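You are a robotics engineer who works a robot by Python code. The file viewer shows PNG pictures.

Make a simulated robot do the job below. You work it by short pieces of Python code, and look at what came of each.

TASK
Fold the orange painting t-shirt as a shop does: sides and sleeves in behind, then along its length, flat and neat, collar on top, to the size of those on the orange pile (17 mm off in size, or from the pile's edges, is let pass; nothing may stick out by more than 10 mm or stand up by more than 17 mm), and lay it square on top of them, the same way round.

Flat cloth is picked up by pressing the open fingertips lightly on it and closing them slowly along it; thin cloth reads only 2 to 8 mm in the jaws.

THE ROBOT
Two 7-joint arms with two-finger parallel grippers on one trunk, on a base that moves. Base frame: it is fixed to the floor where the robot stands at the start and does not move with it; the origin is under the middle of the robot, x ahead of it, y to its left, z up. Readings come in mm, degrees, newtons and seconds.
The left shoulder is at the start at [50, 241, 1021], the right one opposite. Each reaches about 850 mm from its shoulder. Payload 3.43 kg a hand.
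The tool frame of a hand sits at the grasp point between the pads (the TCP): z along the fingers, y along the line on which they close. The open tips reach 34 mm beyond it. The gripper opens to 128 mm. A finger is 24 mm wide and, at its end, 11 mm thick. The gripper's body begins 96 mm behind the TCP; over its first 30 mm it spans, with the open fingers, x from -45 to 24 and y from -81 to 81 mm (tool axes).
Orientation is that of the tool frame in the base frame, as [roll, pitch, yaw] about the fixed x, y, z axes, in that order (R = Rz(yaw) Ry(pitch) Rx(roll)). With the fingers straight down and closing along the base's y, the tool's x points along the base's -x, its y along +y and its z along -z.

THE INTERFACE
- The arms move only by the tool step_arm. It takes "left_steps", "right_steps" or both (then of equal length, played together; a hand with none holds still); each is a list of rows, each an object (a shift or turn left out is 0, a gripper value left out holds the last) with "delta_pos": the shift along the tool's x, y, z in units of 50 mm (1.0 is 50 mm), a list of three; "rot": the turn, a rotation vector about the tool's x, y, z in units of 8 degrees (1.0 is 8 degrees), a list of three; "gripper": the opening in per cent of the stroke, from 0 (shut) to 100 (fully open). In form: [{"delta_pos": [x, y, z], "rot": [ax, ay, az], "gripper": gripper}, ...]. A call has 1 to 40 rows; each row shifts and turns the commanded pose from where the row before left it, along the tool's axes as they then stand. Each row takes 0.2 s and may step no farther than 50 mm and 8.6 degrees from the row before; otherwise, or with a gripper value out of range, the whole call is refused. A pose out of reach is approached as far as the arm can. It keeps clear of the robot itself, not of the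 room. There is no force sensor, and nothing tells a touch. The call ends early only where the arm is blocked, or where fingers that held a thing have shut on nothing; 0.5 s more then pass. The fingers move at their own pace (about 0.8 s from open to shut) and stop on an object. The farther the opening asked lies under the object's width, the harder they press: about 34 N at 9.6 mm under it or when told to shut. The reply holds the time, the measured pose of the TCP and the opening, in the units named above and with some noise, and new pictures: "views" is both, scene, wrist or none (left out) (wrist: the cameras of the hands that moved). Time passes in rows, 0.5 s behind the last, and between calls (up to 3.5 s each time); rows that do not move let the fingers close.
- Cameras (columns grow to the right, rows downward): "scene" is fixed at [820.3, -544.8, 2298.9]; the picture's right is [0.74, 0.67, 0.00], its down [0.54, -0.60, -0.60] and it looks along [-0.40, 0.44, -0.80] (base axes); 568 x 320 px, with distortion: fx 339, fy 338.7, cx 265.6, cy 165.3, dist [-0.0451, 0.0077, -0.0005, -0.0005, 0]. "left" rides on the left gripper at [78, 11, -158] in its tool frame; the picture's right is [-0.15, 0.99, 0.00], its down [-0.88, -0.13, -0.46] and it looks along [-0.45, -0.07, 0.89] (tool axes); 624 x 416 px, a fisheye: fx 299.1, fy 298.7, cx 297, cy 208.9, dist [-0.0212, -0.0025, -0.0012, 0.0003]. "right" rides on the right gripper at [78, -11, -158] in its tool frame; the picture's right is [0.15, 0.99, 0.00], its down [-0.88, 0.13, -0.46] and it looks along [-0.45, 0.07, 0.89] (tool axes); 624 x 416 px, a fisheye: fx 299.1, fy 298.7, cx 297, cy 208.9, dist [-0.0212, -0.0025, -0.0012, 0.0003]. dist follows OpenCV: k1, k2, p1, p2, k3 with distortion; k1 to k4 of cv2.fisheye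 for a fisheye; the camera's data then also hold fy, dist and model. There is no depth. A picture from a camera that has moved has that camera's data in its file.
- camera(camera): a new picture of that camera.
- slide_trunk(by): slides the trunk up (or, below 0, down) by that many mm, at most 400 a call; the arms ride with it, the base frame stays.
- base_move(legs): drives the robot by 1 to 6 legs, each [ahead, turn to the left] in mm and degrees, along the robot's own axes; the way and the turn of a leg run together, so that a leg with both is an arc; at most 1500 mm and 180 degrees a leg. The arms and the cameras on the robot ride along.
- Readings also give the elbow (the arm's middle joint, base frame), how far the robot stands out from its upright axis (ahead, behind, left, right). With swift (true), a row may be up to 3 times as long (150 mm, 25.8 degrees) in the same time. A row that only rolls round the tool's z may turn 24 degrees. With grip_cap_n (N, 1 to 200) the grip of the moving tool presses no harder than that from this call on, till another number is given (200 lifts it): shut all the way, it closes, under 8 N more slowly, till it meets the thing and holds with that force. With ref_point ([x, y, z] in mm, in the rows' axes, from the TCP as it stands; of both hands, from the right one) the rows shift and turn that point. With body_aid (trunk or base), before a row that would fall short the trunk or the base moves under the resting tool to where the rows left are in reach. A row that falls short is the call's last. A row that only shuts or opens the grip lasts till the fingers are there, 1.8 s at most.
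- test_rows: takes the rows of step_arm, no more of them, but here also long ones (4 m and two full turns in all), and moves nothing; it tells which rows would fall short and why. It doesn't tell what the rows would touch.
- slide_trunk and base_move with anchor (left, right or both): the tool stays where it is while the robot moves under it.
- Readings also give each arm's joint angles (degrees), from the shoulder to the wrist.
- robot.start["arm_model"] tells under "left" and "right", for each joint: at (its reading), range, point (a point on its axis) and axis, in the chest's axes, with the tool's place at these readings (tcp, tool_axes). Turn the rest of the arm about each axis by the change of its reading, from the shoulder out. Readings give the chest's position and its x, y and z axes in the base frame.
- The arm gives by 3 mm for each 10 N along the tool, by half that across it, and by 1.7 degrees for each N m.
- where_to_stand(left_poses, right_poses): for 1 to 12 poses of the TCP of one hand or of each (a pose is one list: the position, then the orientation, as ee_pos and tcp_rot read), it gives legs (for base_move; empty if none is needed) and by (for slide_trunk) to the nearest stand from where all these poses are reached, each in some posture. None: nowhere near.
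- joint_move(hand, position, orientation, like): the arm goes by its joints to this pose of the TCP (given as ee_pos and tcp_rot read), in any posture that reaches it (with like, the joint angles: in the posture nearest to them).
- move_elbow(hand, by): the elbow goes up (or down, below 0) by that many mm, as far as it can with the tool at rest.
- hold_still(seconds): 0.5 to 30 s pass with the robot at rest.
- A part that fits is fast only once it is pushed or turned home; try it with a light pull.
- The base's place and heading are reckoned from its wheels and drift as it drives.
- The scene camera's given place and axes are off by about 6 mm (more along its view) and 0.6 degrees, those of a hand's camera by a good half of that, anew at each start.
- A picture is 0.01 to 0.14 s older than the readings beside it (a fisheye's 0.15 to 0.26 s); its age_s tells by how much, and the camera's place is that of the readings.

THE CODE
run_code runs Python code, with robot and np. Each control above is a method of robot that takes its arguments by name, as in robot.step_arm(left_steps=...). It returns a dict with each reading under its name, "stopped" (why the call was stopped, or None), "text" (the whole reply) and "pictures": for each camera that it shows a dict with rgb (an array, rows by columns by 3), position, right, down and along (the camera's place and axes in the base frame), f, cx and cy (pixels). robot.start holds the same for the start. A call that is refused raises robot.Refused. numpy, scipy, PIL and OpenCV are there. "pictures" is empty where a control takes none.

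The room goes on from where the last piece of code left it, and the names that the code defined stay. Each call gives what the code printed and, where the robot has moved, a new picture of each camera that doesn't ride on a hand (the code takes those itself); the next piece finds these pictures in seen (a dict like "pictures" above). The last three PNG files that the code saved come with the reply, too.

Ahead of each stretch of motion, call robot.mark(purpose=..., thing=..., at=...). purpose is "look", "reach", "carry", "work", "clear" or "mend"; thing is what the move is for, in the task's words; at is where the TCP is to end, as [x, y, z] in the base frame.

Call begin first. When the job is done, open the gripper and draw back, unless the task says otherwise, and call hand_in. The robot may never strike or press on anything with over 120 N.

Request:
begin()

```text
The code runs in /workdir/runs/start0.
t: 0.0
left_ee_pos: [355.4, 112.0, 1063.2]
left_tcp_rot: [-179.9, -0.1, 180.0]
left_finger_gap: 127.8
left_joint angles: [144.8, 28.8, -106.2, 97.4, 138.1, -97.1, 64.6]
left_elbow: [217.0, 374.0, 1247.0]
right_ee_pos: [381.4, -219.8, 1080.2]
right_tcp_rot: [180.0, 0.1, -179.9]
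right_finger_gap: 127.8
right_joint angles: [154.1, 38.6, -121.8, 94.4, -42.9, 101.1, -133.7]
right_elbow: [170.0, -421.0, 1244.0]
trunk travel left (down, up): [-192.0, 209.0]
robot x, y, heading: [0.1, -0.3, 0.1]
stands out: [430.0, 280.0, 440.0, 500.0]
chest position: [-0.0, 0.0, 1021.1]
chest axes: [[1.0, 0.0, 0.0], [0.0, 1.0, 0.0], [0.0, 0.0, 1.0]]
at 0 s; pictures: scene
```

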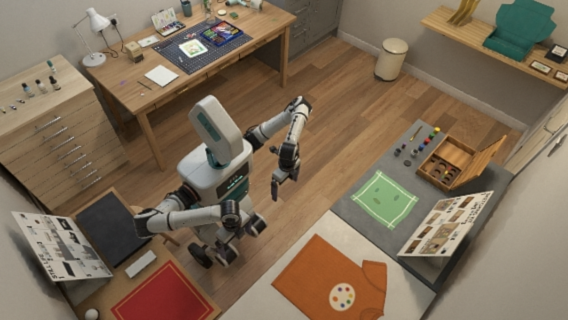

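```python
import cv2, numpy as np
from PIL import Image
print(robot.start.keys())
print(robot.start['arm_model'])
def save(p, name, s=2):
    im = Image.fromarray(p['rgb'])
    im = im.resize((im.width*s, im.height*s), Image.LANCZOS)
    im.save(name)
for c in ['scene','left','right']:
    r = robot.camera(camera=c)
    p = r['pictures'][c]
    print({k:v for k,v in p.items() if k!='rgb'})
    save(p, c+'.png', 3 if c=='scene' else 2)
print(r['text'])
```

```text
dict_keys(['stopped', 'text', 't', 'left_ee_pos', 'left_tcp_rot', 'left_finger_gap', 'left_joint angles', 'left_elbow', 'right_ee_pos', 'right_tcp_rot', 'right_finger_gap', 'right_joint angles', 'right_elbow', 'trunk travel left (down, up)', 'robot x, y, heading', 'stands out', 'chest position', 'chest axes', 'pictures', 'arm_model'])
{'left': {'at': [144.78, 28.8, -106.21, 97.35, 138.12, -97.08, 64.58], 'range': [[-66.0, 170.0], [-23.0, 147.0], [-147.0, 147.0], [2.0, 144.0], [-164.0, 164.0], [-115.0, 115.0], [-172.0, 172.0]], 'point': [[50.0, 176.7, 0.0], [50.0, 241.1, 0.0], [97.0, 285.9, 66.6], [216.6, 373.6, 226.3], [268.8, 295.0, 252.9], [355.7, 112.2, 278.1], [355.6, 112.1, 223.1]], 'axis': [[0.0, -1.0, 0.0], [-0.817, 0.0, 0.5767], [-0.5054, -0.4817, -0.7159], [0.7069, 0.2447, -0.6636], [-0.4261, 0.8962, -0.1235], [-0.9032, -0.4292, 0.0015], [0.0013, 0.0009, 1.0]], 'slides': [False, False, False, False, False, False, False], 'tcp': [355.4, 112.0, 42.1], 'tool_axes': [[-1.0, 0.0, 0.0013], [0.0, 1.0, -0.0009], [-0.0013, -0.0009, -1.0]]}, 'right': {'at': [154.11, 38.58, -121.8, 94.37, -42.89, 101.07, -133.73], 'range': [[-66.0, 170.0], [-23.0, 147.0], [-147.0, 147.0], [2.0, 144.0], [-164.0, 164.0], [-115.0, 115.0], [-172.0, 172.0]], 'point': [[50.0, -176.8, 0.0], [50.0, -241.2, 0.0], [81.7, -299.1, 65.4], [169.9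, -421.2, 222.9], [242.9, -364.4, 255.8], [381.1, -219.6, 295.1], [381.1, -219.7, 240.1]], 'axis': [[0.0, -1.0, 0.0], [0.8996, 0.0, -0.4367], [0.3414, -0.6236, 0.7033], [-0.6211, 0.4119, 0.6668], [0.6774, 0.71, 0.1924], [-0.7233, 0.6906, -0.0016], [0.0015, -0.0008, -1.0]], 'slides': [False, False, False, False, False, False, False], 'tcp': [381.4, -219.8, 59.1], 'tool_axes': [[-1.0, -0.001, -0.0015], [-0.001, 1.0, -0.0008], [0.0015, -0.0008, -1.0]]}}
{'position': array([ 820.3, -544.8, 2298.9]), 'right': array([0.7436, 0.6686, 0.    ]), 'down': array([ 0.537 , -0.5972, -0.5958]), 'along': array([-0.3984,  0.4431, -0.8031]), 'f': 339.0, 'cx': 265.6, 'cy': 165.3, 'fy': 338.7, 'dist': array([-0.0451,  0.0077, -0.0005, -0.0005,  0.    ]), 'model': 'radial', 'age_s': 0.123}
{'position': array([ 277.8,  123.5, 1222.3]), 'right': array([ 0.146 ,  0.9893, -0.0012]), 'down': array([ 0.8813, -0.1295,  0.4544]), 'along': array([ 0.4495, -0.0673, -0.8907]), 'f': 299.1, 'cx': 297.0, 'cy': 208.9, 'fy': 298.7, 'dist': array([-0.0212, -0.0025, -0.0012,  0.0003]), 'model': 'fisheye', 'age_s': 0.227}
{'position': array([ 304.1, -231.4, 1238.3]), 'right': array([-1.477e-01,  9.890e-01, -8.000e-04]), 'down': array([0.8798, 0.1318, 0.4566]), 'along': array([ 0.4518,  0.0668, -0.8896]), 'f': 299.1, 'cx': 297.0, 'cy': 208.9, 'fy': 298.7, 'dist': array([-0.0212, -0.0025, -0.0012,  0.0003]), 'model': 'fisheye', 'age_s': 0.199}
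taken
at 0 s; pictures: scene.png, left.png, right.png
```

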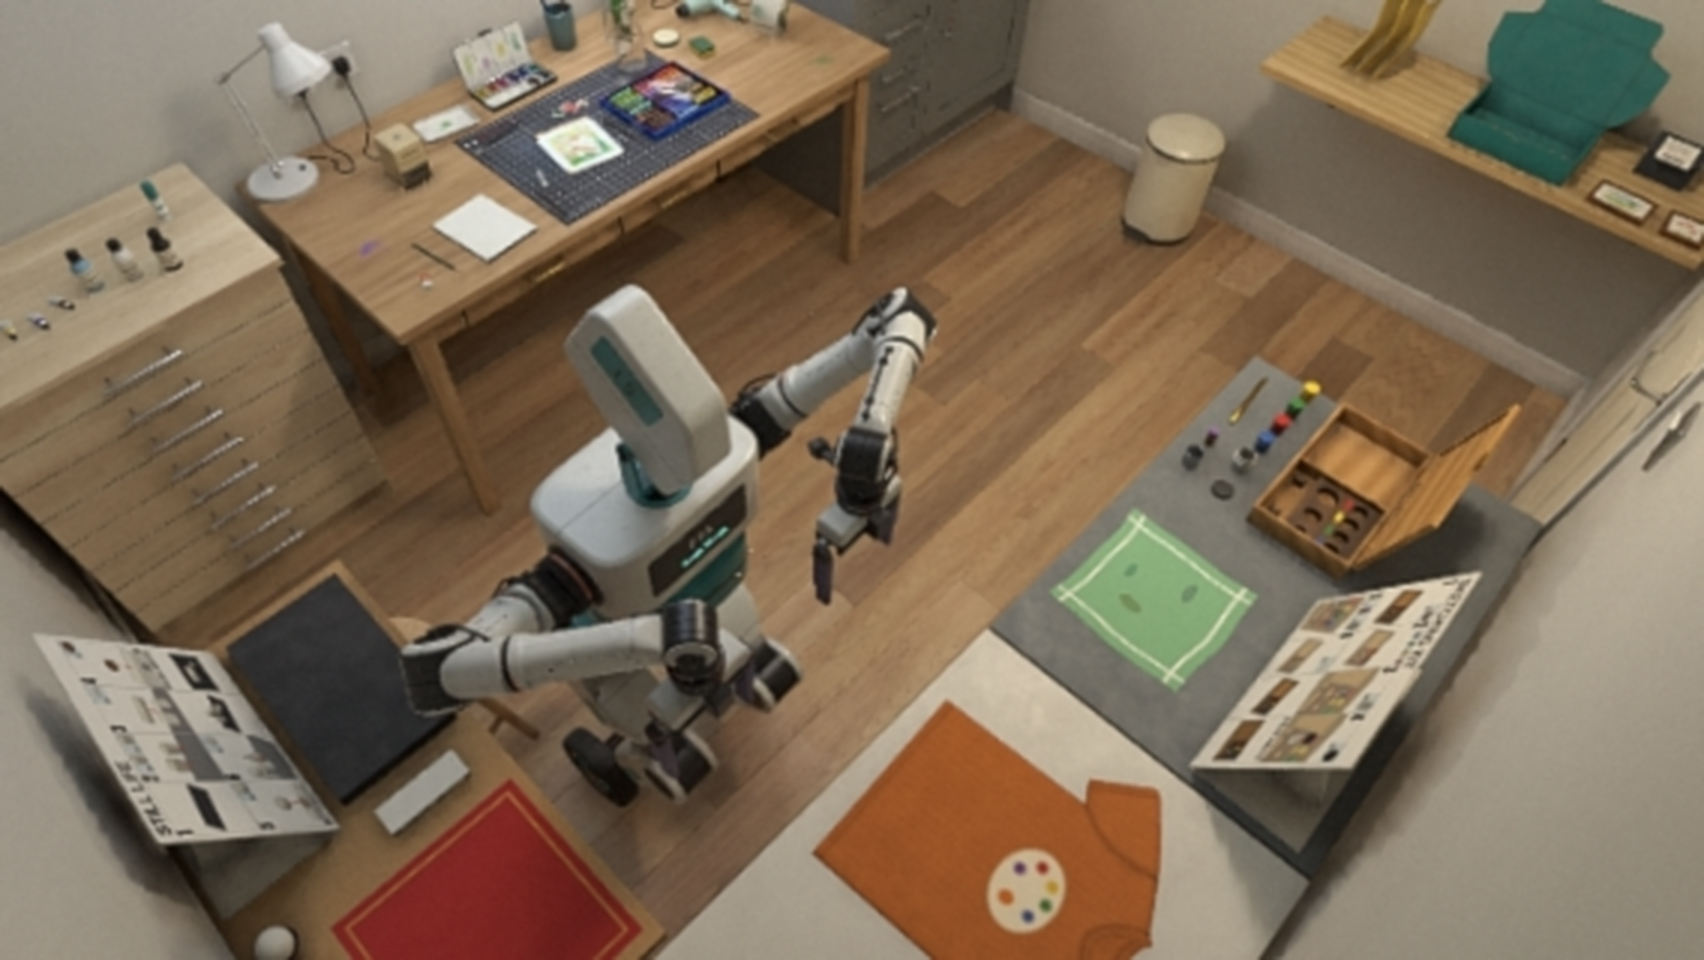

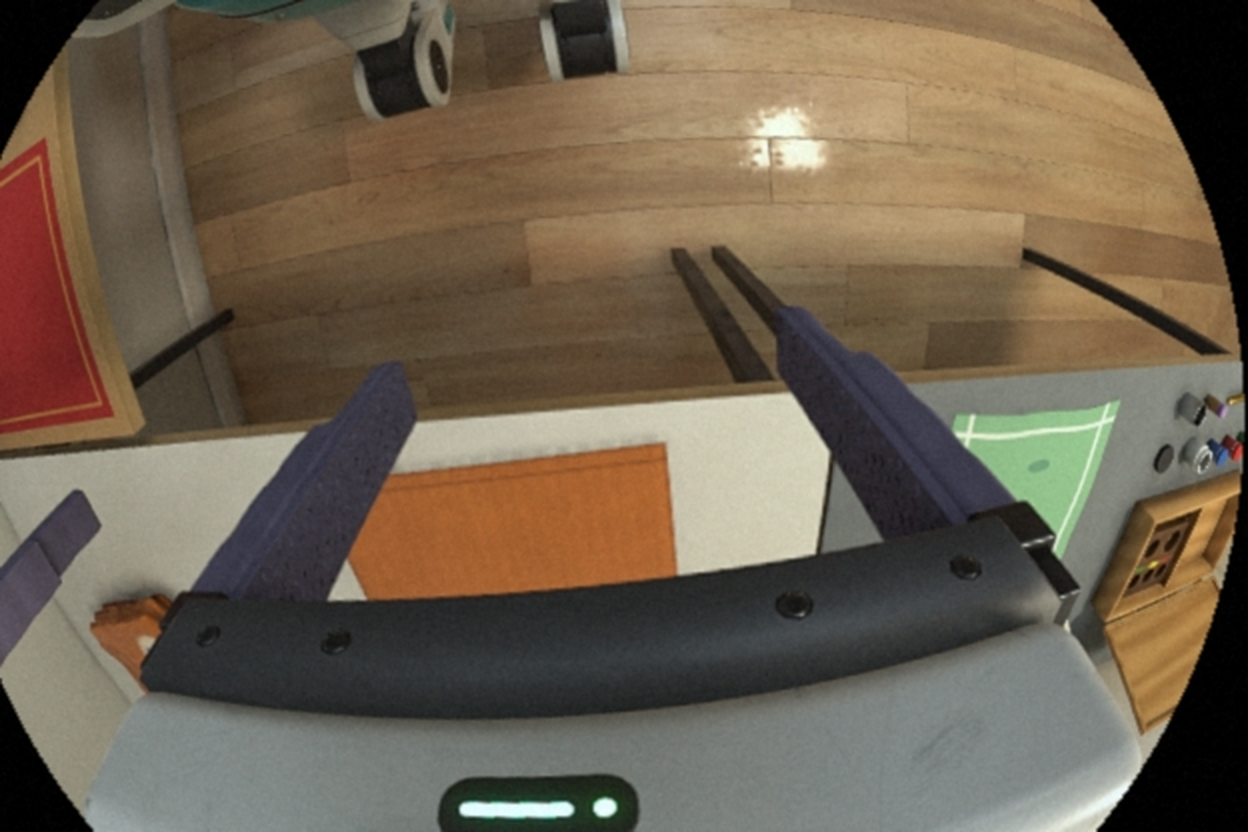

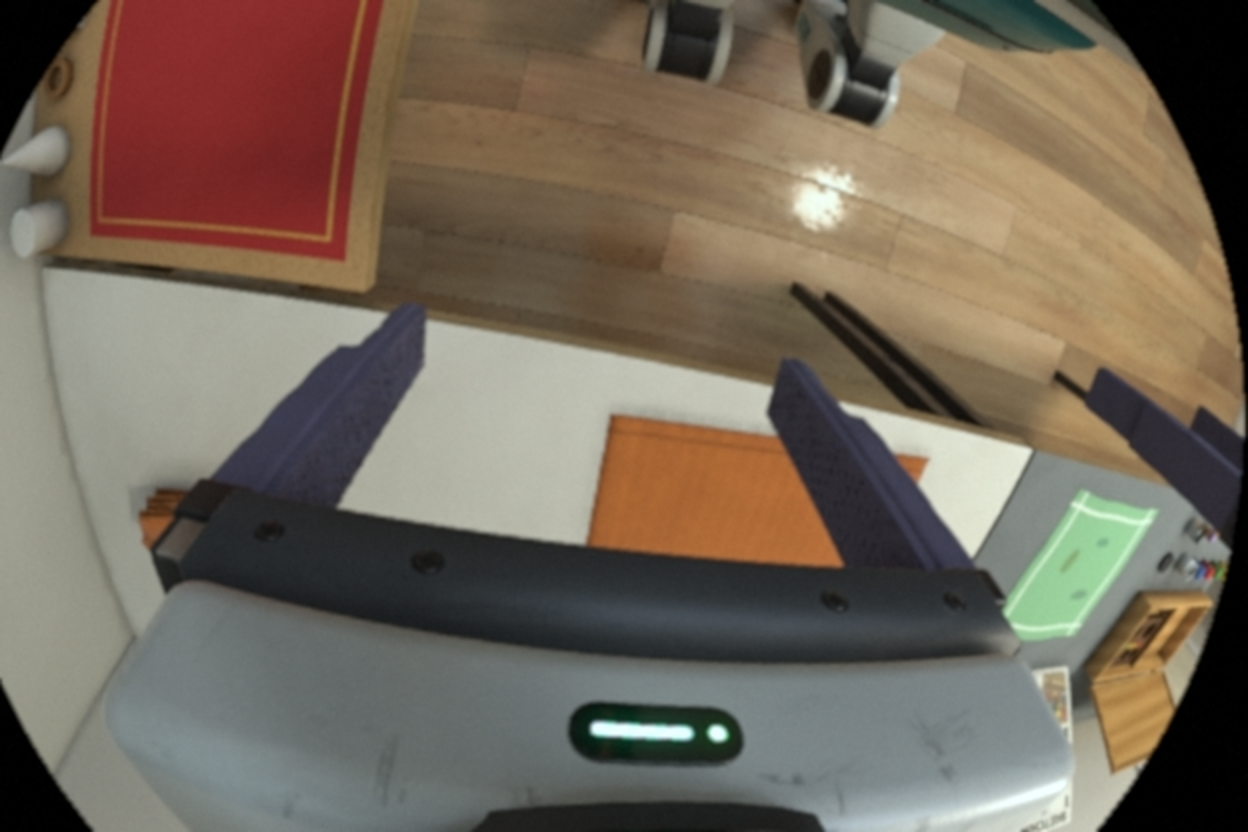

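```python
from scipy.spatial.transform import Rotation as Rot
def Kof(p): return np.array([[p['f'],0,p['cx']],[0,p['fy'],p['cy']],[0,0,1.]])
def Rof(p):
    M=np.array([p['right'],p['down'],p['along']]).T
    u,s,vt=np.linalg.svd(M); return u@vt
def ray(p,uv):
    uv=np.array(uv,float).reshape(-1,1,2)
    if p['model']=='fisheye':
        x=(uv[:,0,0]-p['cx'])/p['f']; y=(uv[:,0,1]-p['cy'])/p['fy']
        td=np.hypot(x,y); t=td.copy(); k=p['dist']
        for i in range(20):
            t=td/(1+k[0]*t**2+k[1]*t**4+k[2]*t**6+k[3]*t**8)
        s=np.sin(t)/np.maximum(td,1e-9)
        d=np.stack([x*s,y*s,np.cos(t)],1)
    else:
        n=cv2.undistortPoints(uv,Kof(p),np.array(p['dist'])).reshape(-1,2)
        d=np.c_[n,np.ones(len(n))]; d/=np.linalg.norm(d,axis=1)[:,None]
    return d@Rof(p).T
def proj(p,P):
    P=np.array(P,float).reshape(-1,3)
    c=(P-p['position'])@Rof(p)
    if p['model']=='fisheye':
        r=np.hypot(c[:,0],c[:,1]); t=np.arctan2(r,c[:,2]); k=p['dist']
        td=t*(1+k[0]*t**2+k[1]*t**4+k[2]*t**6+k[3]*t**8)
        s=td/np.maximum(r,1e-9)
        uv=np.stack([p['cx']+p['f']*c[:,0]*s,p['cy']+p['fy']*c[:,1]*s],1)
        uv[t>1.45]=-1000
        return uv
    else:
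        x=c[:,0]/c[:,2]; y=c[:,1]/c[:,2]; k1,k2,p1,p2,k3=p['dist']; r2=x*x+y*y
        f=1+k1*r2+k2*r2**2+k3*r2**3
        xd=x*f+2*p1*x*y+p2*(r2+2*x*x); yd=y*f+p1*(r2+2*y*y)+2*p2*x*y
        return np.stack([p['cx']+p['f']*xd,p['cy']+p['fy']*yd],1)
def onz(p,uv,z):
    d=ray(p,uv); t=(z-p['position'][2])/d[:,2]
    return p['position']+d*t[:,None]
def tri(obs):
    A=np.zeros((3,3)); b=np.zeros(3)
    for p,uv in obs:
        d=ray(p,uv)[0]; M=np.eye(3)-np.outer(d,d); A+=M; b+=M@p['position']
    X=np.linalg.solve(A,b)
    return X,[np.round(proj(p,X)[0]-np.array(uv),1) for p,uv in obs]
def ortho(p,z,xr,yr,res=1.0,grid=50,name=None):
    # picture: up = +x, left = +y
    xs=np.arange(xr[1],xr[0],-res); ys=np.arange(yr[1],yr[0],-res)
    X,Y=np.meshgrid(xs,ys,indexing='ij')
    uv=proj(p,np.stack([X.ravel(),Y.ravel(),np.full(X.size,z)],1)).astype(np.float32)
    im=cv2.remap(p['rgb'],uv[:,0].reshape(X.shape),uv[:,1].reshape(X.shape),cv2.INTER_CUBIC)
    im=np.ascontiguousarray(im)
    if grid:
        ov=im.copy()
        for x in range(int(np.ceil(xr[0]/grid)*grid),int(xr[1]),grid):
            r=int(round((xr[1]-x)/res)); cv2.line(ov,(0,r),(im.shape[1],r),(0,255,255),1)
        for y in range(int(np.ceil(yr[0]/grid)*grid),int(yr[1]),grid):
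            c=int(round((yr[1]-y)/res)); cv2.line(ov,(c,0),(c,im.shape[0]),(0,255,255),1)
        im=cv2.addWeighted(im,0.75,ov,0.25,0)
        for x in range(int(np.ceil(xr[0]/grid)*grid),int(xr[1]),grid):
            r=int(round((xr[1]-x)/res)); cv2.putText(im,str(x),(2,r-2),0,0.4,(0,0,255),1,cv2.LINE_AA)
        for y in range(int(np.ceil(yr[0]/grid)*grid),int(yr[1]),grid):
            c=int(round((yr[1]-y)/res)); cv2.putText(im,str(y),(c+2,12),0,0.4,(0,0,255),1,cv2.LINE_AA)
    if name: Image.fromarray(im).save(name)
    return im
P0={c:robot.camera(camera=c)['pictures'][c] for c in ['scene','left','right']}
f2=lambda u,v,s:((u+.5)/s-.5,(v+.5)/s-.5)
print(tri([(P0['scene'],f2(947,700,3)),(P0['left'],f2(666,442,2)),(P0['right'],f2(928,458,2))]))
print(tri([(P0['scene'],f2(813,852,3)),(P0['right'],f2(611,414,2))]))
print(tri([(P0['scene'],f2(988,630,3)),(P0['right'],f2(1032,449,2))]))
print(tri([(P0['scene'],f2(1138,510,3)),(P0['left'],f2(1120,402,2)),(P0['right'],f2(1157,510,2))]))
```

```text
(array([527.01659472, 144.13127794, 786.49002448]), [array([0.3, 0.8]), array([-1.6, -0.6]), array([ 2.5, -0.3])])
(array([ 524.96607572, -183.88935526,  792.01540716]), [array([-0.2,  0.1]), array([0.5, 0.2])])
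(array([499.67878017, 293.57567711, 782.67753107]), [array([0., 1.]), array([ 2. , -0.4])])
(array([562.95631281, 684.09402366, 782.56372247]), [array([0.5, 1.3]), array([-1.3, -1.1]), array([ 2.6, -0. ])])
at 0 s; pictures: none, as the robot has not moved
```

```python
ortho(P0['scene'],785,(400,1300),(-500,500),1.0,name='o1.png')
ortho(P0['left'],785,(300,1300),(-1100,400),1.25,grid=100,name='o2.png')
ortho(P0['right'],785,(300,1300),(-1100,400),1.25,grid=100,name='o3.png')
```

```text
at 0 s; pictures: o1.png, o2.png, o3.png
```

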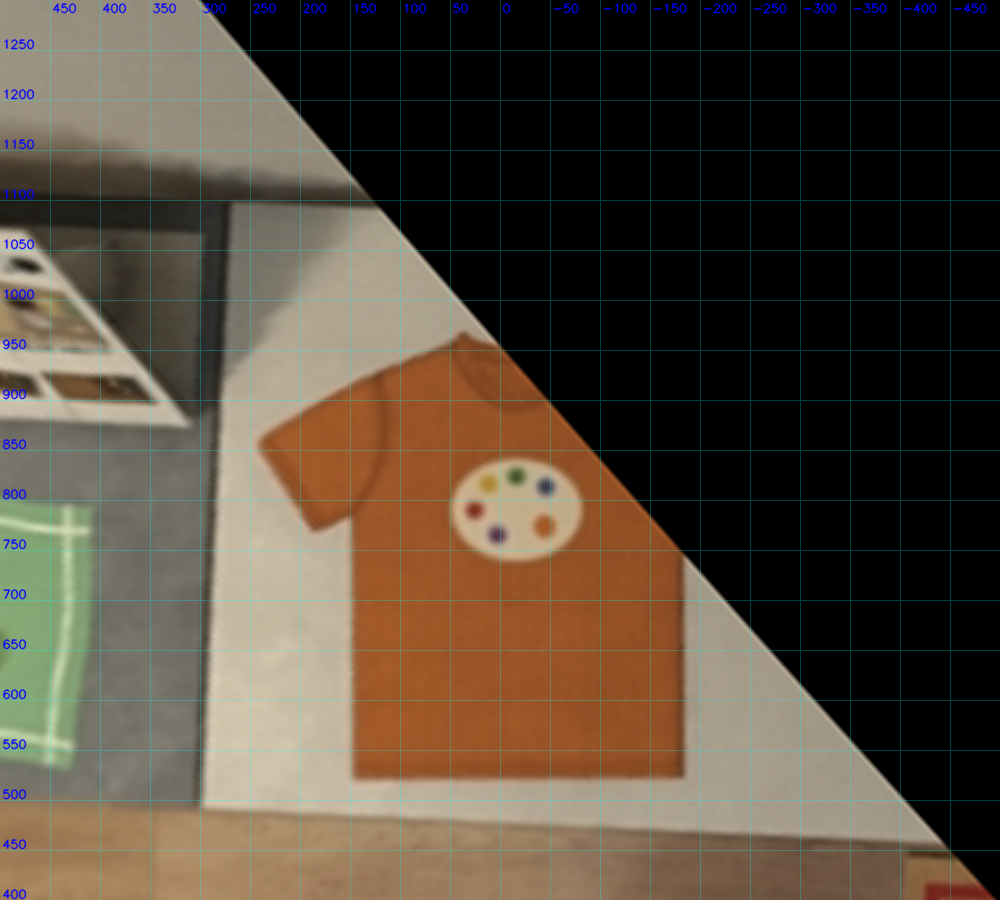

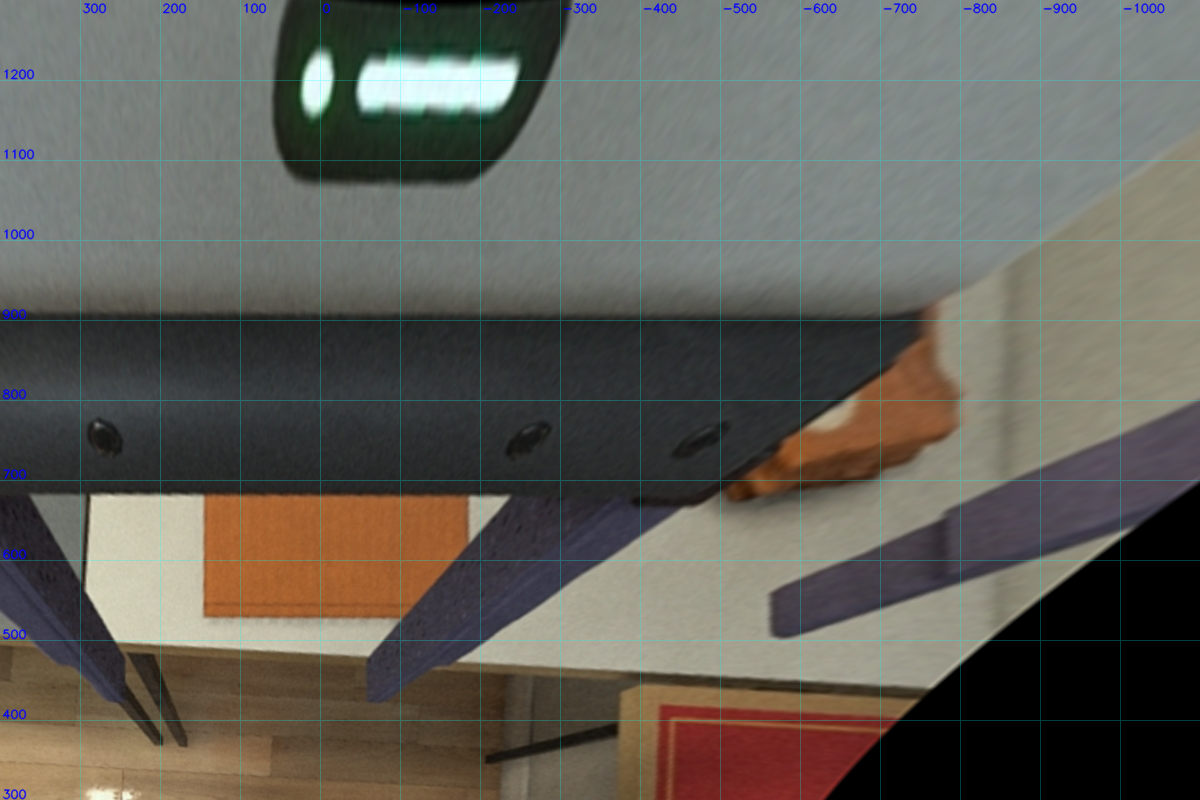

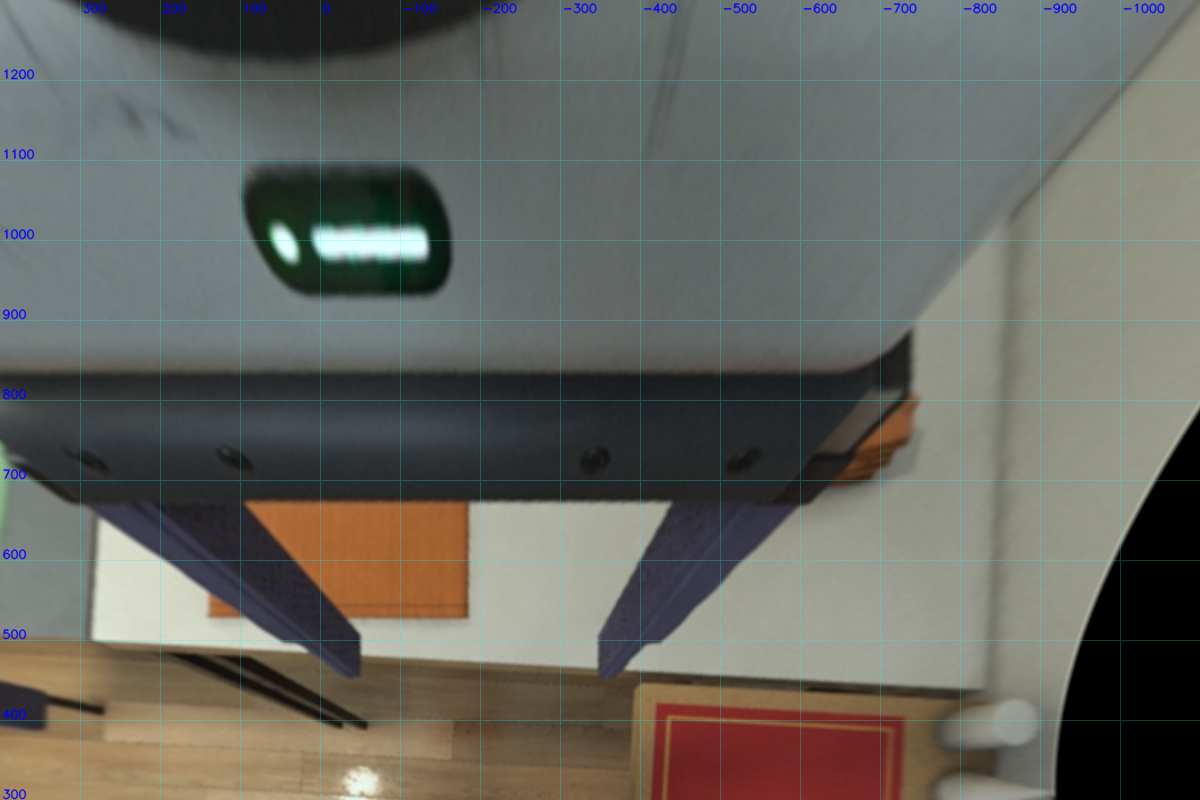

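```python
AM=robot.start['arm_model']
def fk(h,q):
    m=AM[h]; R=np.eye(3); t=np.zeros(3); pts=[]; axs=[]
    for i in range(7):
        p=R@np.array(m['point'][i])+t; a=R@np.array(m['axis'][i]); a/=np.linalg.norm(a)
        pts.append(p); axs.append(a)
        Ri=Rot.from_rotvec(a*np.radians(q[i]-m['at'][i])).as_matrix()
        R=Ri@R; t=Ri@(t-p)+p
    return R@np.array(m['tcp'])+t, R@np.array(m['tool_axes']).T, np.array(pts), np.array(axs)
def RE(e): return Rot.from_euler('xyz',e,degrees=True).as_matrix()
def ER(R): return Rot.from_matrix(R).as_euler('xyz',degrees=True)
print(fk('left',AM['left']['at'])[:2])
print('casters',onz(P0['left'],[f2(400,118,2),f2(585,78,2)],60),onz(P0['right'],[f2(688,82,2),f2(860,125,2)],60))
print(tri([(P0['left'],f2(400,80,2)),(P0['right'],f2(688,45,2)),(P0['scene'],f2(685,762,3))]))
print(tri([(P0['left'],f2(585,40,2)),(P0['right'],f2(860,92,2)),(P0['scene'],f2(772,675,3))]))
im=Image.fromarray(P0['scene']['rgb']).crop((150,80,330,290)).resize((1080,1260),Image.LANCZOS)
im=np.array(im)
for z in [785,900,1021]:
    for x in [0,100,200]:
        pts=proj(P0['scene'],[[x,-150,z],[x,150,z]]); pts=((pts-[150,80]+.5)*6).astype(int)
        cv2.line(im,tuple(map(int,pts[0])),tuple(map(int,pts[1])),{785:(255,0,0),900:(0,255,0),1021:(0,0,255)}[z],1)
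Image.fromarray(im).save('body.png')
```

```text
(array([355.4, 112. ,  42.1]), array([[-1.0e+00,  0.0e+00, -1.3e-03],
       [ 0.0e+00,  1.0e+00, -9.0e-04],
       [ 1.3e-03, -9.0e-04, -1.0e+00]]))
casters [[ 161.57791289 -242.08581614   60.        ]
 [ 157.2225562   122.06352928   60.        ]] [[163.99900755 -73.44427357  60.        ]
 [159.51134711 291.22401468  60.        ]]
(array([ 145.47219039, -125.74655504,  398.5045648 ]), [array([0.4, 1.6]), array([ 0.8, -1.4]), array([-0.2,  0.2])])
(array([144.3693082 , 130.09068901, 398.34618569]), [array([0.2, 2.1]), array([-0.1, -2.2]), array([ 0.3, -0.2])])
at 0 s; pictures: body.png
```

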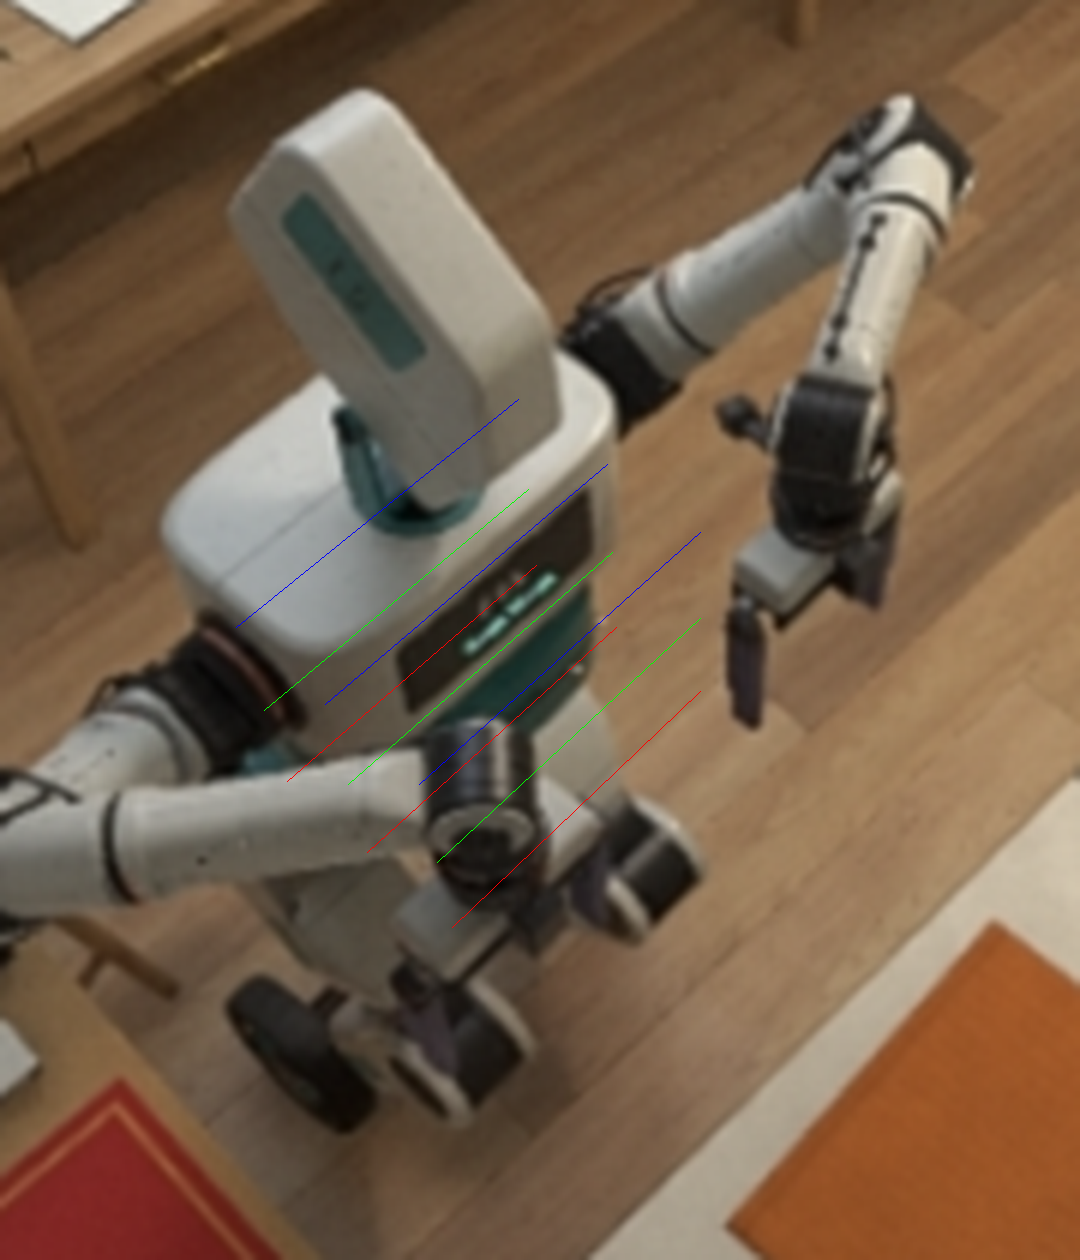

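```python
from scipy.optimize import least_squares
from scipy.spatial.transform import Slerp
R0=np.diag([-1.,1,-1])
def Rt(yaw=0,fwd=0,lean=0):
    # fingers down; fwd>0: fingertips point ahead; lean>0: hand's body leans to +y; then yaw about z
    return Rot.from_euler('z',yaw,degrees=True).as_matrix()@Rot.from_euler('x',-lean,degrees=True).as_matrix()@Rot.from_euler('y',-fwd,degrees=True).as_matrix()@R0
def ik(h,P,R,base=(0,0,0),cz=1021,q0=None,w=0.02):
    B=Rot.from_euler('z',base[2],degrees=True).as_matrix()
    Pc=B.T@(np.array(P)-[base[0],base[1],cz]); Rc=B.T@R
    rg=np.array(AM[h]['range']); 
    if q0 is None: q0=np.array(AM[h]['at'])
    q0=np.clip(q0,rg[:,0]+3.1,rg[:,1]-3.1)
    def f(q):
        p,r,_,_=fk(h,q)
        return np.r_[p-Pc,Rot.from_matrix(r@Rc.T).as_rotvec()*300,w*(q-q0)]
    s=least_squares(f,q0,bounds=(rg[:,0]+3,rg[:,1]-3))
    e=f(s.x); pts=fk(h,s.x)[2]@B.T+[base[0],base[1],cz]
    return s.x,np.linalg.norm(e[:6]),pts
np.set_printoptions(precision=1,suppress=True,linewidth=160)
for bx,cz in [(290,1021),(290,1100),(310,1100),(310,1150)]:
    print(bx,cz)
    for h,P,R in [('left',(925,82,820),Rt(0,10,0)),('left',(925,82,820),Rt(0,15,20)),('left',(925,0,990),Rt(0,15,0)),('right',(545,82,820),Rt(0,0,0)),('right',(545,82,820),Rt(0,-10,20)),('right',(545,0,990),Rt(0,0,0))]:
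        q,e,pts=ik(h,P,R,(bx,0,0),cz); print(h,P,q,round(e,1),pts[3])
print(robot.where_to_stand(left_poses=[[925,82,820,180,0,180]],right_poses=[[545,82,820,180,0,180]])['text'])
print(robot.where_to_stand(left_poses=[[925,82,820,180,0,180],[545,-118,820,180,0,180]],right_poses=[[545,82,820,180,0,180],[925,-118,820,180,0,180]])['text'])
```

```text
290 1021
left (925, 82, 820) [ 106.7    5.  -121.7   51.1  116.   -71.    39.7] 0.0 [ 640.2  251.3 1100.3]
left (925, 82, 820) [ 105.5   21.2 -116.1   67.2  117.6  -53.4   40.4] 0.0 [ 627.3  336.3 1091.3]
left (925, 0, 990) [ 115.   -16.1 -119.    16.9  123.   -90.5   30.6] 0.1 [ 609.8  138.4 1136. ]
right (545, 82, 820) [ 140.8  -13.6 -116.3  109.6  -40.9   47.9  -89.4] 0.0 [ 534.5 -151.1 1245.7]
right (545, 82, 820) [ 118.4  -20.  -108.6   86.4  -47.1   85.2  -86.1] 0.0 [ 593.6 -117.4 1150.7]
right (545, 0, 990) [ 156.2   11.  -110.   111.4  -27.4   72.4 -103. ] 0.0 [ 470.3 -281.7 1300. ]
290 1100
left (925, 82, 820) [  99.3    4.2 -124.4   50.5  113.   -63.6   41.1] 0.0 [ 648.2  247.1 1139. ]
left (925, 82, 820) [  97.7   20.  -118.4   65.7  114.7  -45.9   39.7] 0.0 [ 635.9  330.6 1130.6]
left (925, 0, 990) [ 112.9   -7.8 -119.5   38.8  119.3  -77.8   41.3] 0.0 [ 624.7  181.9 1209.4]
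right (545, 82, 820) [ 130.9  -20.  -122.7  109.4  -53.5   39.9  -80.3] 0.0 [ 563.  -119.4 1278.6]
right (545, 82, 820) [ 100.4  -20.  -109.4   85.3  -63.8   86.2  -80.1] 0.0 [ 621.3 -117.5 1145.1]
right (545, 0, 990) [ 150.3    7.4 -113.5  119.8  -35.4   59.3  -97.2] 0.0 [ 500.3 -262.8 1365.2]
310 1100
left (925, 82, 820) [ 101.7    7.1 -124.8   59.4  110.9  -61.7   46.5] 0.0 [ 665.6  263.1 1151.7]
left (925, 82, 820) [  99.7   22.5 -119.8   72.8  111.7  -43.8   44.8] 0.0 [ 650.6  343.8 1139.4]
left (925, 0, 990) [ 115.8   -4.  -118.9   49.4  118.3  -75.7   47. ] 0.0 [ 641.5  202.1 1225.6]
right (545, 82, 820) [ 130.1  -20.  -120.   111.9  -57.7   40.8  -74.1] 0.0 [ 584.6 -118.9 1276.2]
right (545, 82, 820) [  98.5  -20.  -107.2   88.2  -66.    87.2  -75.7] 0.0 [ 642.5 -117.2 1136.2]
right (545, 0, 990) [ 152.8    6.9 -112.1  122.4  -33.3   57.7  -95.6] 0.0 [ 508.3 -260.2 1372.2]
310 1150
left (925, 82, 820) [  96.3    5.6 -126.6   56.5  109.2  -57.6   46.5] 0.0 [ 669.6  255.4 1172.1]
left (925, 82, 820) [  94.2   20.9 -121.2   69.7  110.3  -39.4   43.7] 0.0 [ 655.7  335.6 1161.4]
left (925, 0, 990) [ 112.2   -3.1 -120.8   53.5  115.6  -70.2   50.1] 0.0 [ 649.6  207.2 1257.2]
right (545, 82, 820) [ 116.1  -20.  -122.4  109.7  -74.7   44.6  -64.2] 0.0 [ 621.1 -119.3 1266. ]
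right (545, 82, 820) [  88.2  -20.  -109.2   85.5  -75.3   88.   -75.1] 0.0 [ 644.4 -117.5 1134.4]
right (545, 0, 990) [ 148.7    2.5 -115.6  125.9  -39.9   49.1  -90.8] 0.0 [ 528.7 -236.7 1410.7]
legs: [[0.0, 53.1], [375.0, 0.0], [0.0, -113.1]]
by: 100.0
legs: None
by: None
at 0 s; pictures: scene
```

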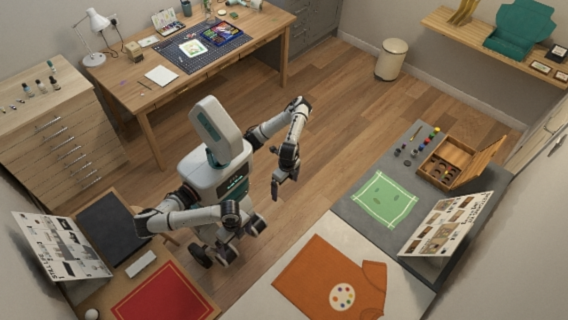

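```python
LAST=robot.start
CMD={h:[np.array(robot.start[h+'_ee_pos'],float),RE(robot.start[h+'_tcp_rot'])] for h in ['left','right']}
def meas(h,r=None):
    r=r or LAST
    return np.array(r[h+'_ee_pos'],float),RE(r[h+'_tcp_rot'])
def sync(hs=('left','right')):
    for h in hs: CMD[h]=list(meas(h))
def mkrows(h,poses,start=None):
    p,R=start or CMD[h]; rows=[]
    for ps in poses:
        q,S=np.array(ps[0],float),ps[1]
        row={'delta_pos':[float(v) for v in R.T@(q-p)/50],'rot':[float(v) for v in np.degrees(Rot.from_matrix(R.T@S).as_rotvec())/8]}
        if len(ps)>2 and ps[2] is not None: row['gripper']=float(np.clip(ps[2]/1.28,0,100))
        rows.append(row); p,R=q,S
    return rows
def slerp(A,B,s): return A@Rot.from_rotvec(Rot.from_matrix(A.T@B).as_rotvec()*s).as_matrix()
def ease(n,k=0.6):
    s=np.arange(1,n+1)/n
    return (1-k)*s+k*(1-np.cos(np.pi*s))/2
def line(a,b,n,g=None,k=0.6):
    return [(np.array(a[0])+(np.array(b[0])-np.array(a[0]))*s,slerp(a[1],b[1],s),g) for s in ease(n,k)]
def bez(pts,Ra,Rb,n,g=None,k=0.6):
    out=[]
    for s in ease(n,k):
        P=[np.array(p,float) for p in pts]
        while len(P)>1: P=[a+(b-a)*s for a,b in zip(P[:-1],P[1:])]
        out.append((P[0],slerp(Ra,Rb,s),g))
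    return out
LOG=[]
def go(L=None,R=None,views='none',**kw):
    global LAST
    a={}
    if L: a['left_steps']=mkrows('left',L)
    if R: a['right_steps']=mkrows('right',R)
    if views!='none': a['views']=views
    r=robot.step_arm(**a,**kw); LAST=r; LOG.append(r)
    for h,ps in (('left',L),('right',R)):
        if ps:
            CMD[h]=[np.array(ps[-1][0],float),ps[-1][1]]
            p,S=meas(h)
            print(h,'at',p,'err',p-CMD[h][0],'ang',round(np.degrees(Rot.from_matrix(S@CMD[h][1].T).magnitude()),1),'gap',r[h+'_finger_gap'],'q',r[h+'_joint angles'],'elb',r[h+'_elbow'])
    print('t',r['t'],'stopped',r['stopped'],'chest',r['chest position'])
    return r
def test(L=None,R=None,sL=None,sR=None):
    a={}
    if L: a['left_steps']=mkrows('left',L,sL)
    if R: a['right_steps']=mkrows('right',R,sR)
    r=robot.test_rows(**a); print(r['text']); return r
def cam(c): return robot.camera(camera=c)['pictures'][c]
tgt=(np.array([520,-520,1070.]),Rt(-10,22,0))
Rr=line(CMD['right'],tgt,10)
test(R=Rr)
robot.mark(purpose='look',thing='orange pile',at=list(tgt[0]))
r=go(R=Rr)
pA=cam('right'); save(pA,'a.png',2)
ortho(pA,830,(550,1050),(-900,-350),0.5,name='b.png')
```

```text
every row is in reach
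right at [ 519.7 -520.  1070. ] err [-0.3  0.   0. ] ang 0.4 gap 127.8 q [143.0, 58.6, -121.0, 64.5, -77.9, 94.0, -168.9] elb [164.0, -497.0, 1156.0]
t 2.5 stopped None chest [-0.0, 0.1, 1021.6]
at 2 s; pictures: scene, a.png, b.png
```

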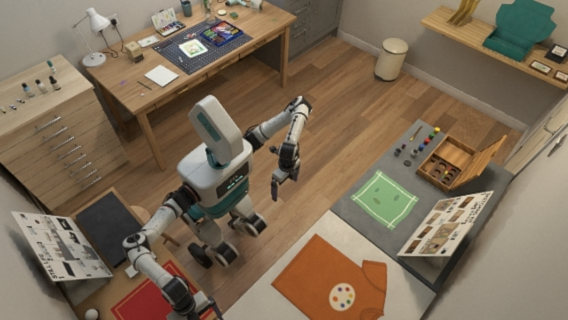

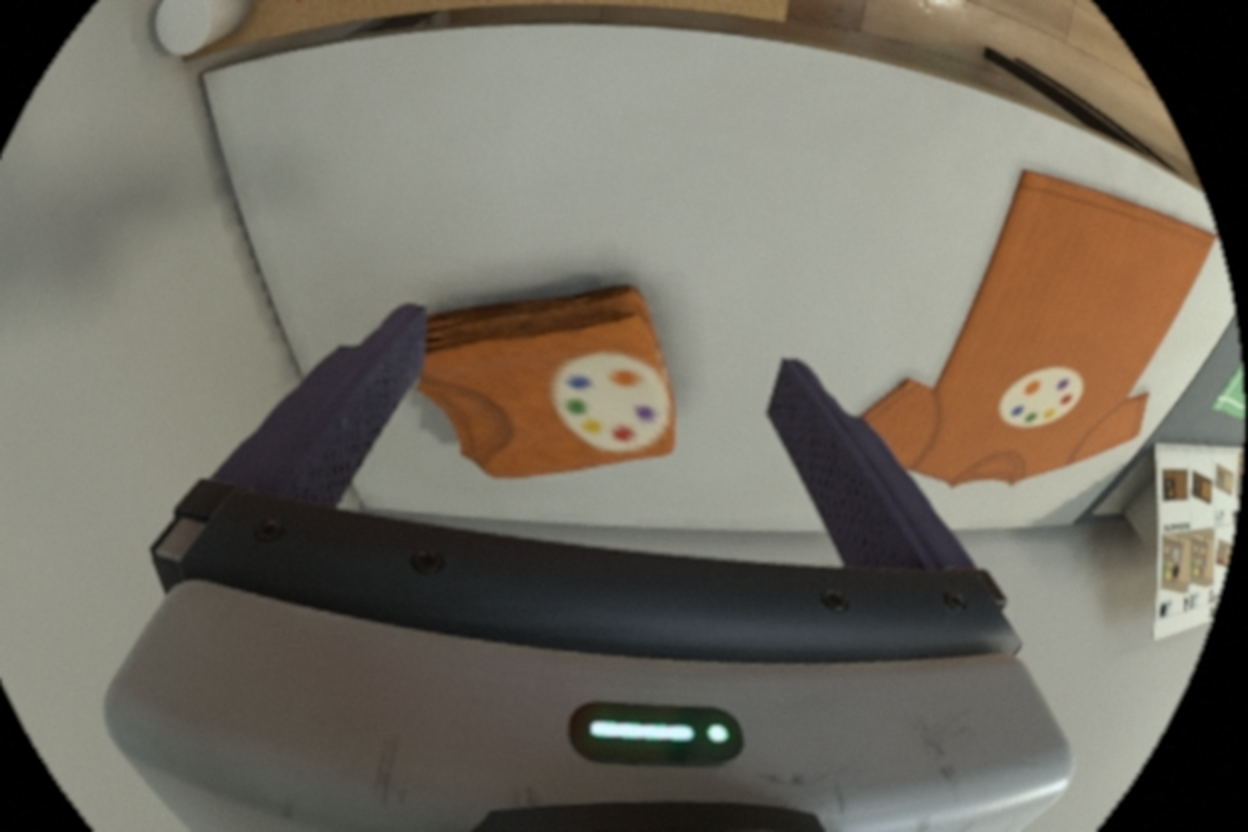

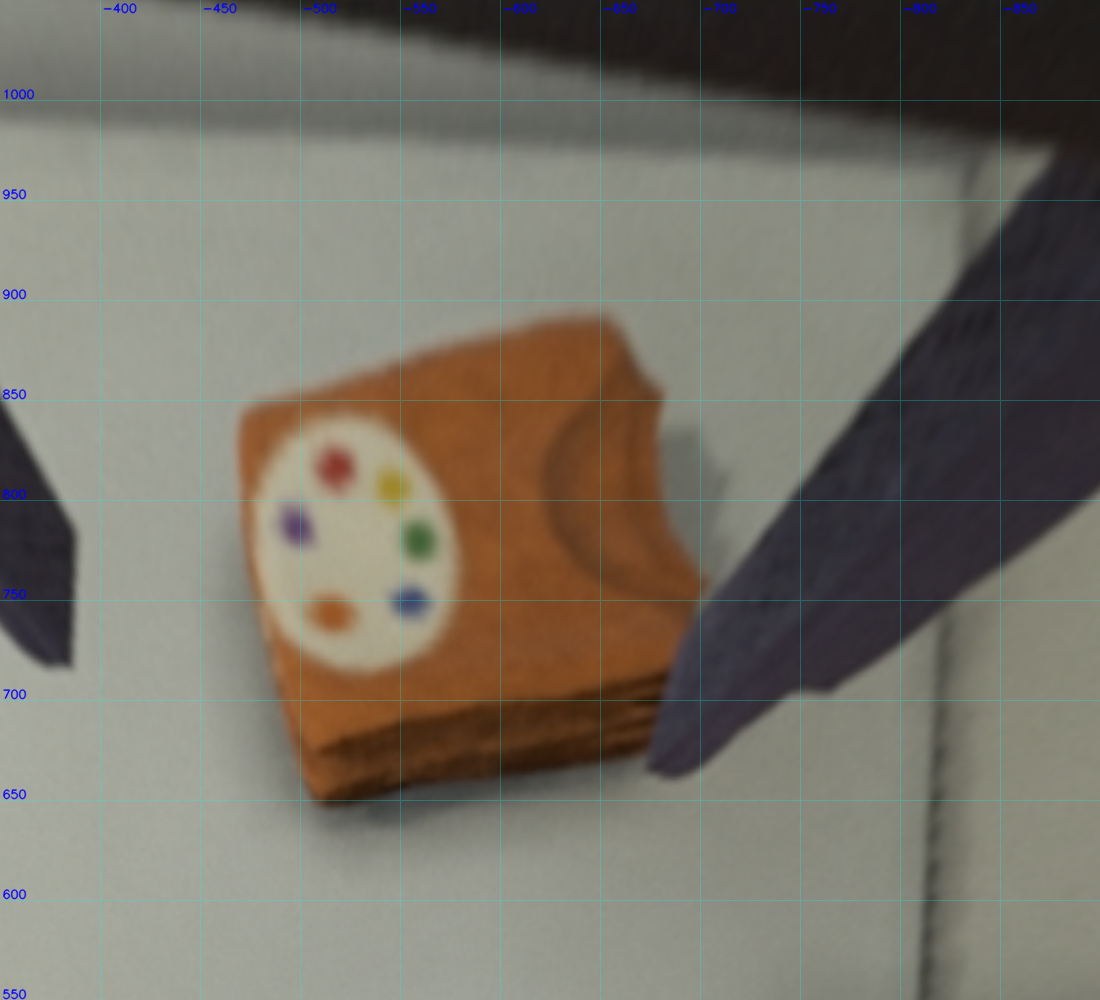

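```python
S=cam('scene'); Lc=cam('left')
im=Image.fromarray(S['rgb']).crop((150,130,310,310)).resize((1120,1260),Image.LANCZOS); im.save('body.png')
ortho(pA,785,(430,1050),(-350,330),0.6,name='b.png')
print('leg foot',onz(P0['left'],[f2(232,315,2)],0), 'table legs', onz(P0['left'],[f2(678,252,2),f2(718,250,2)],0))
print('side table corner',tri([(P0['left'],f2(140,430,2)),(P0['right'],f2(372,290,2)),(P0['scene'],f2(665,935,3))]))
print('mat corner',tri([(P0['left'],f2(113,416,2)),(P0['right'],f2(345,260,2)),(P0['scene'],f2(641,929,3))]))
print('mat corner2',tri([(P0['left'],f2(46,140,2)),(P0['scene'],f2(511,778,3))]))
Image.fromarray(Lc['rgb']).crop((0,0,360,240)).resize((1440,960),Image.LANCZOS).save('c.png')
```

```text
leg foot [[ 486.  -801.8    0. ]] table legs [[536.6 258.7   0. ]
 [541.8 343.4   0. ]]
side table corner (array([ 446.2, -403.9,  772.2]), [array([ 0.1, -0.3]), array([-2.6, -1.6]), array([ 1.2, -0.3])])
mat corner (array([ 418.4, -423.2,  786.9]), [array([ 0.2, -0.3]), array([-2.4, -1.4]), array([ 1.1, -0.2])])
mat corner2 (array([ 105. , -409.2,  786.5]), [array([-0.4, -0.7]), array([0.3, 0.3])])
at 2 s; pictures: body.png, b.png, c.png
```

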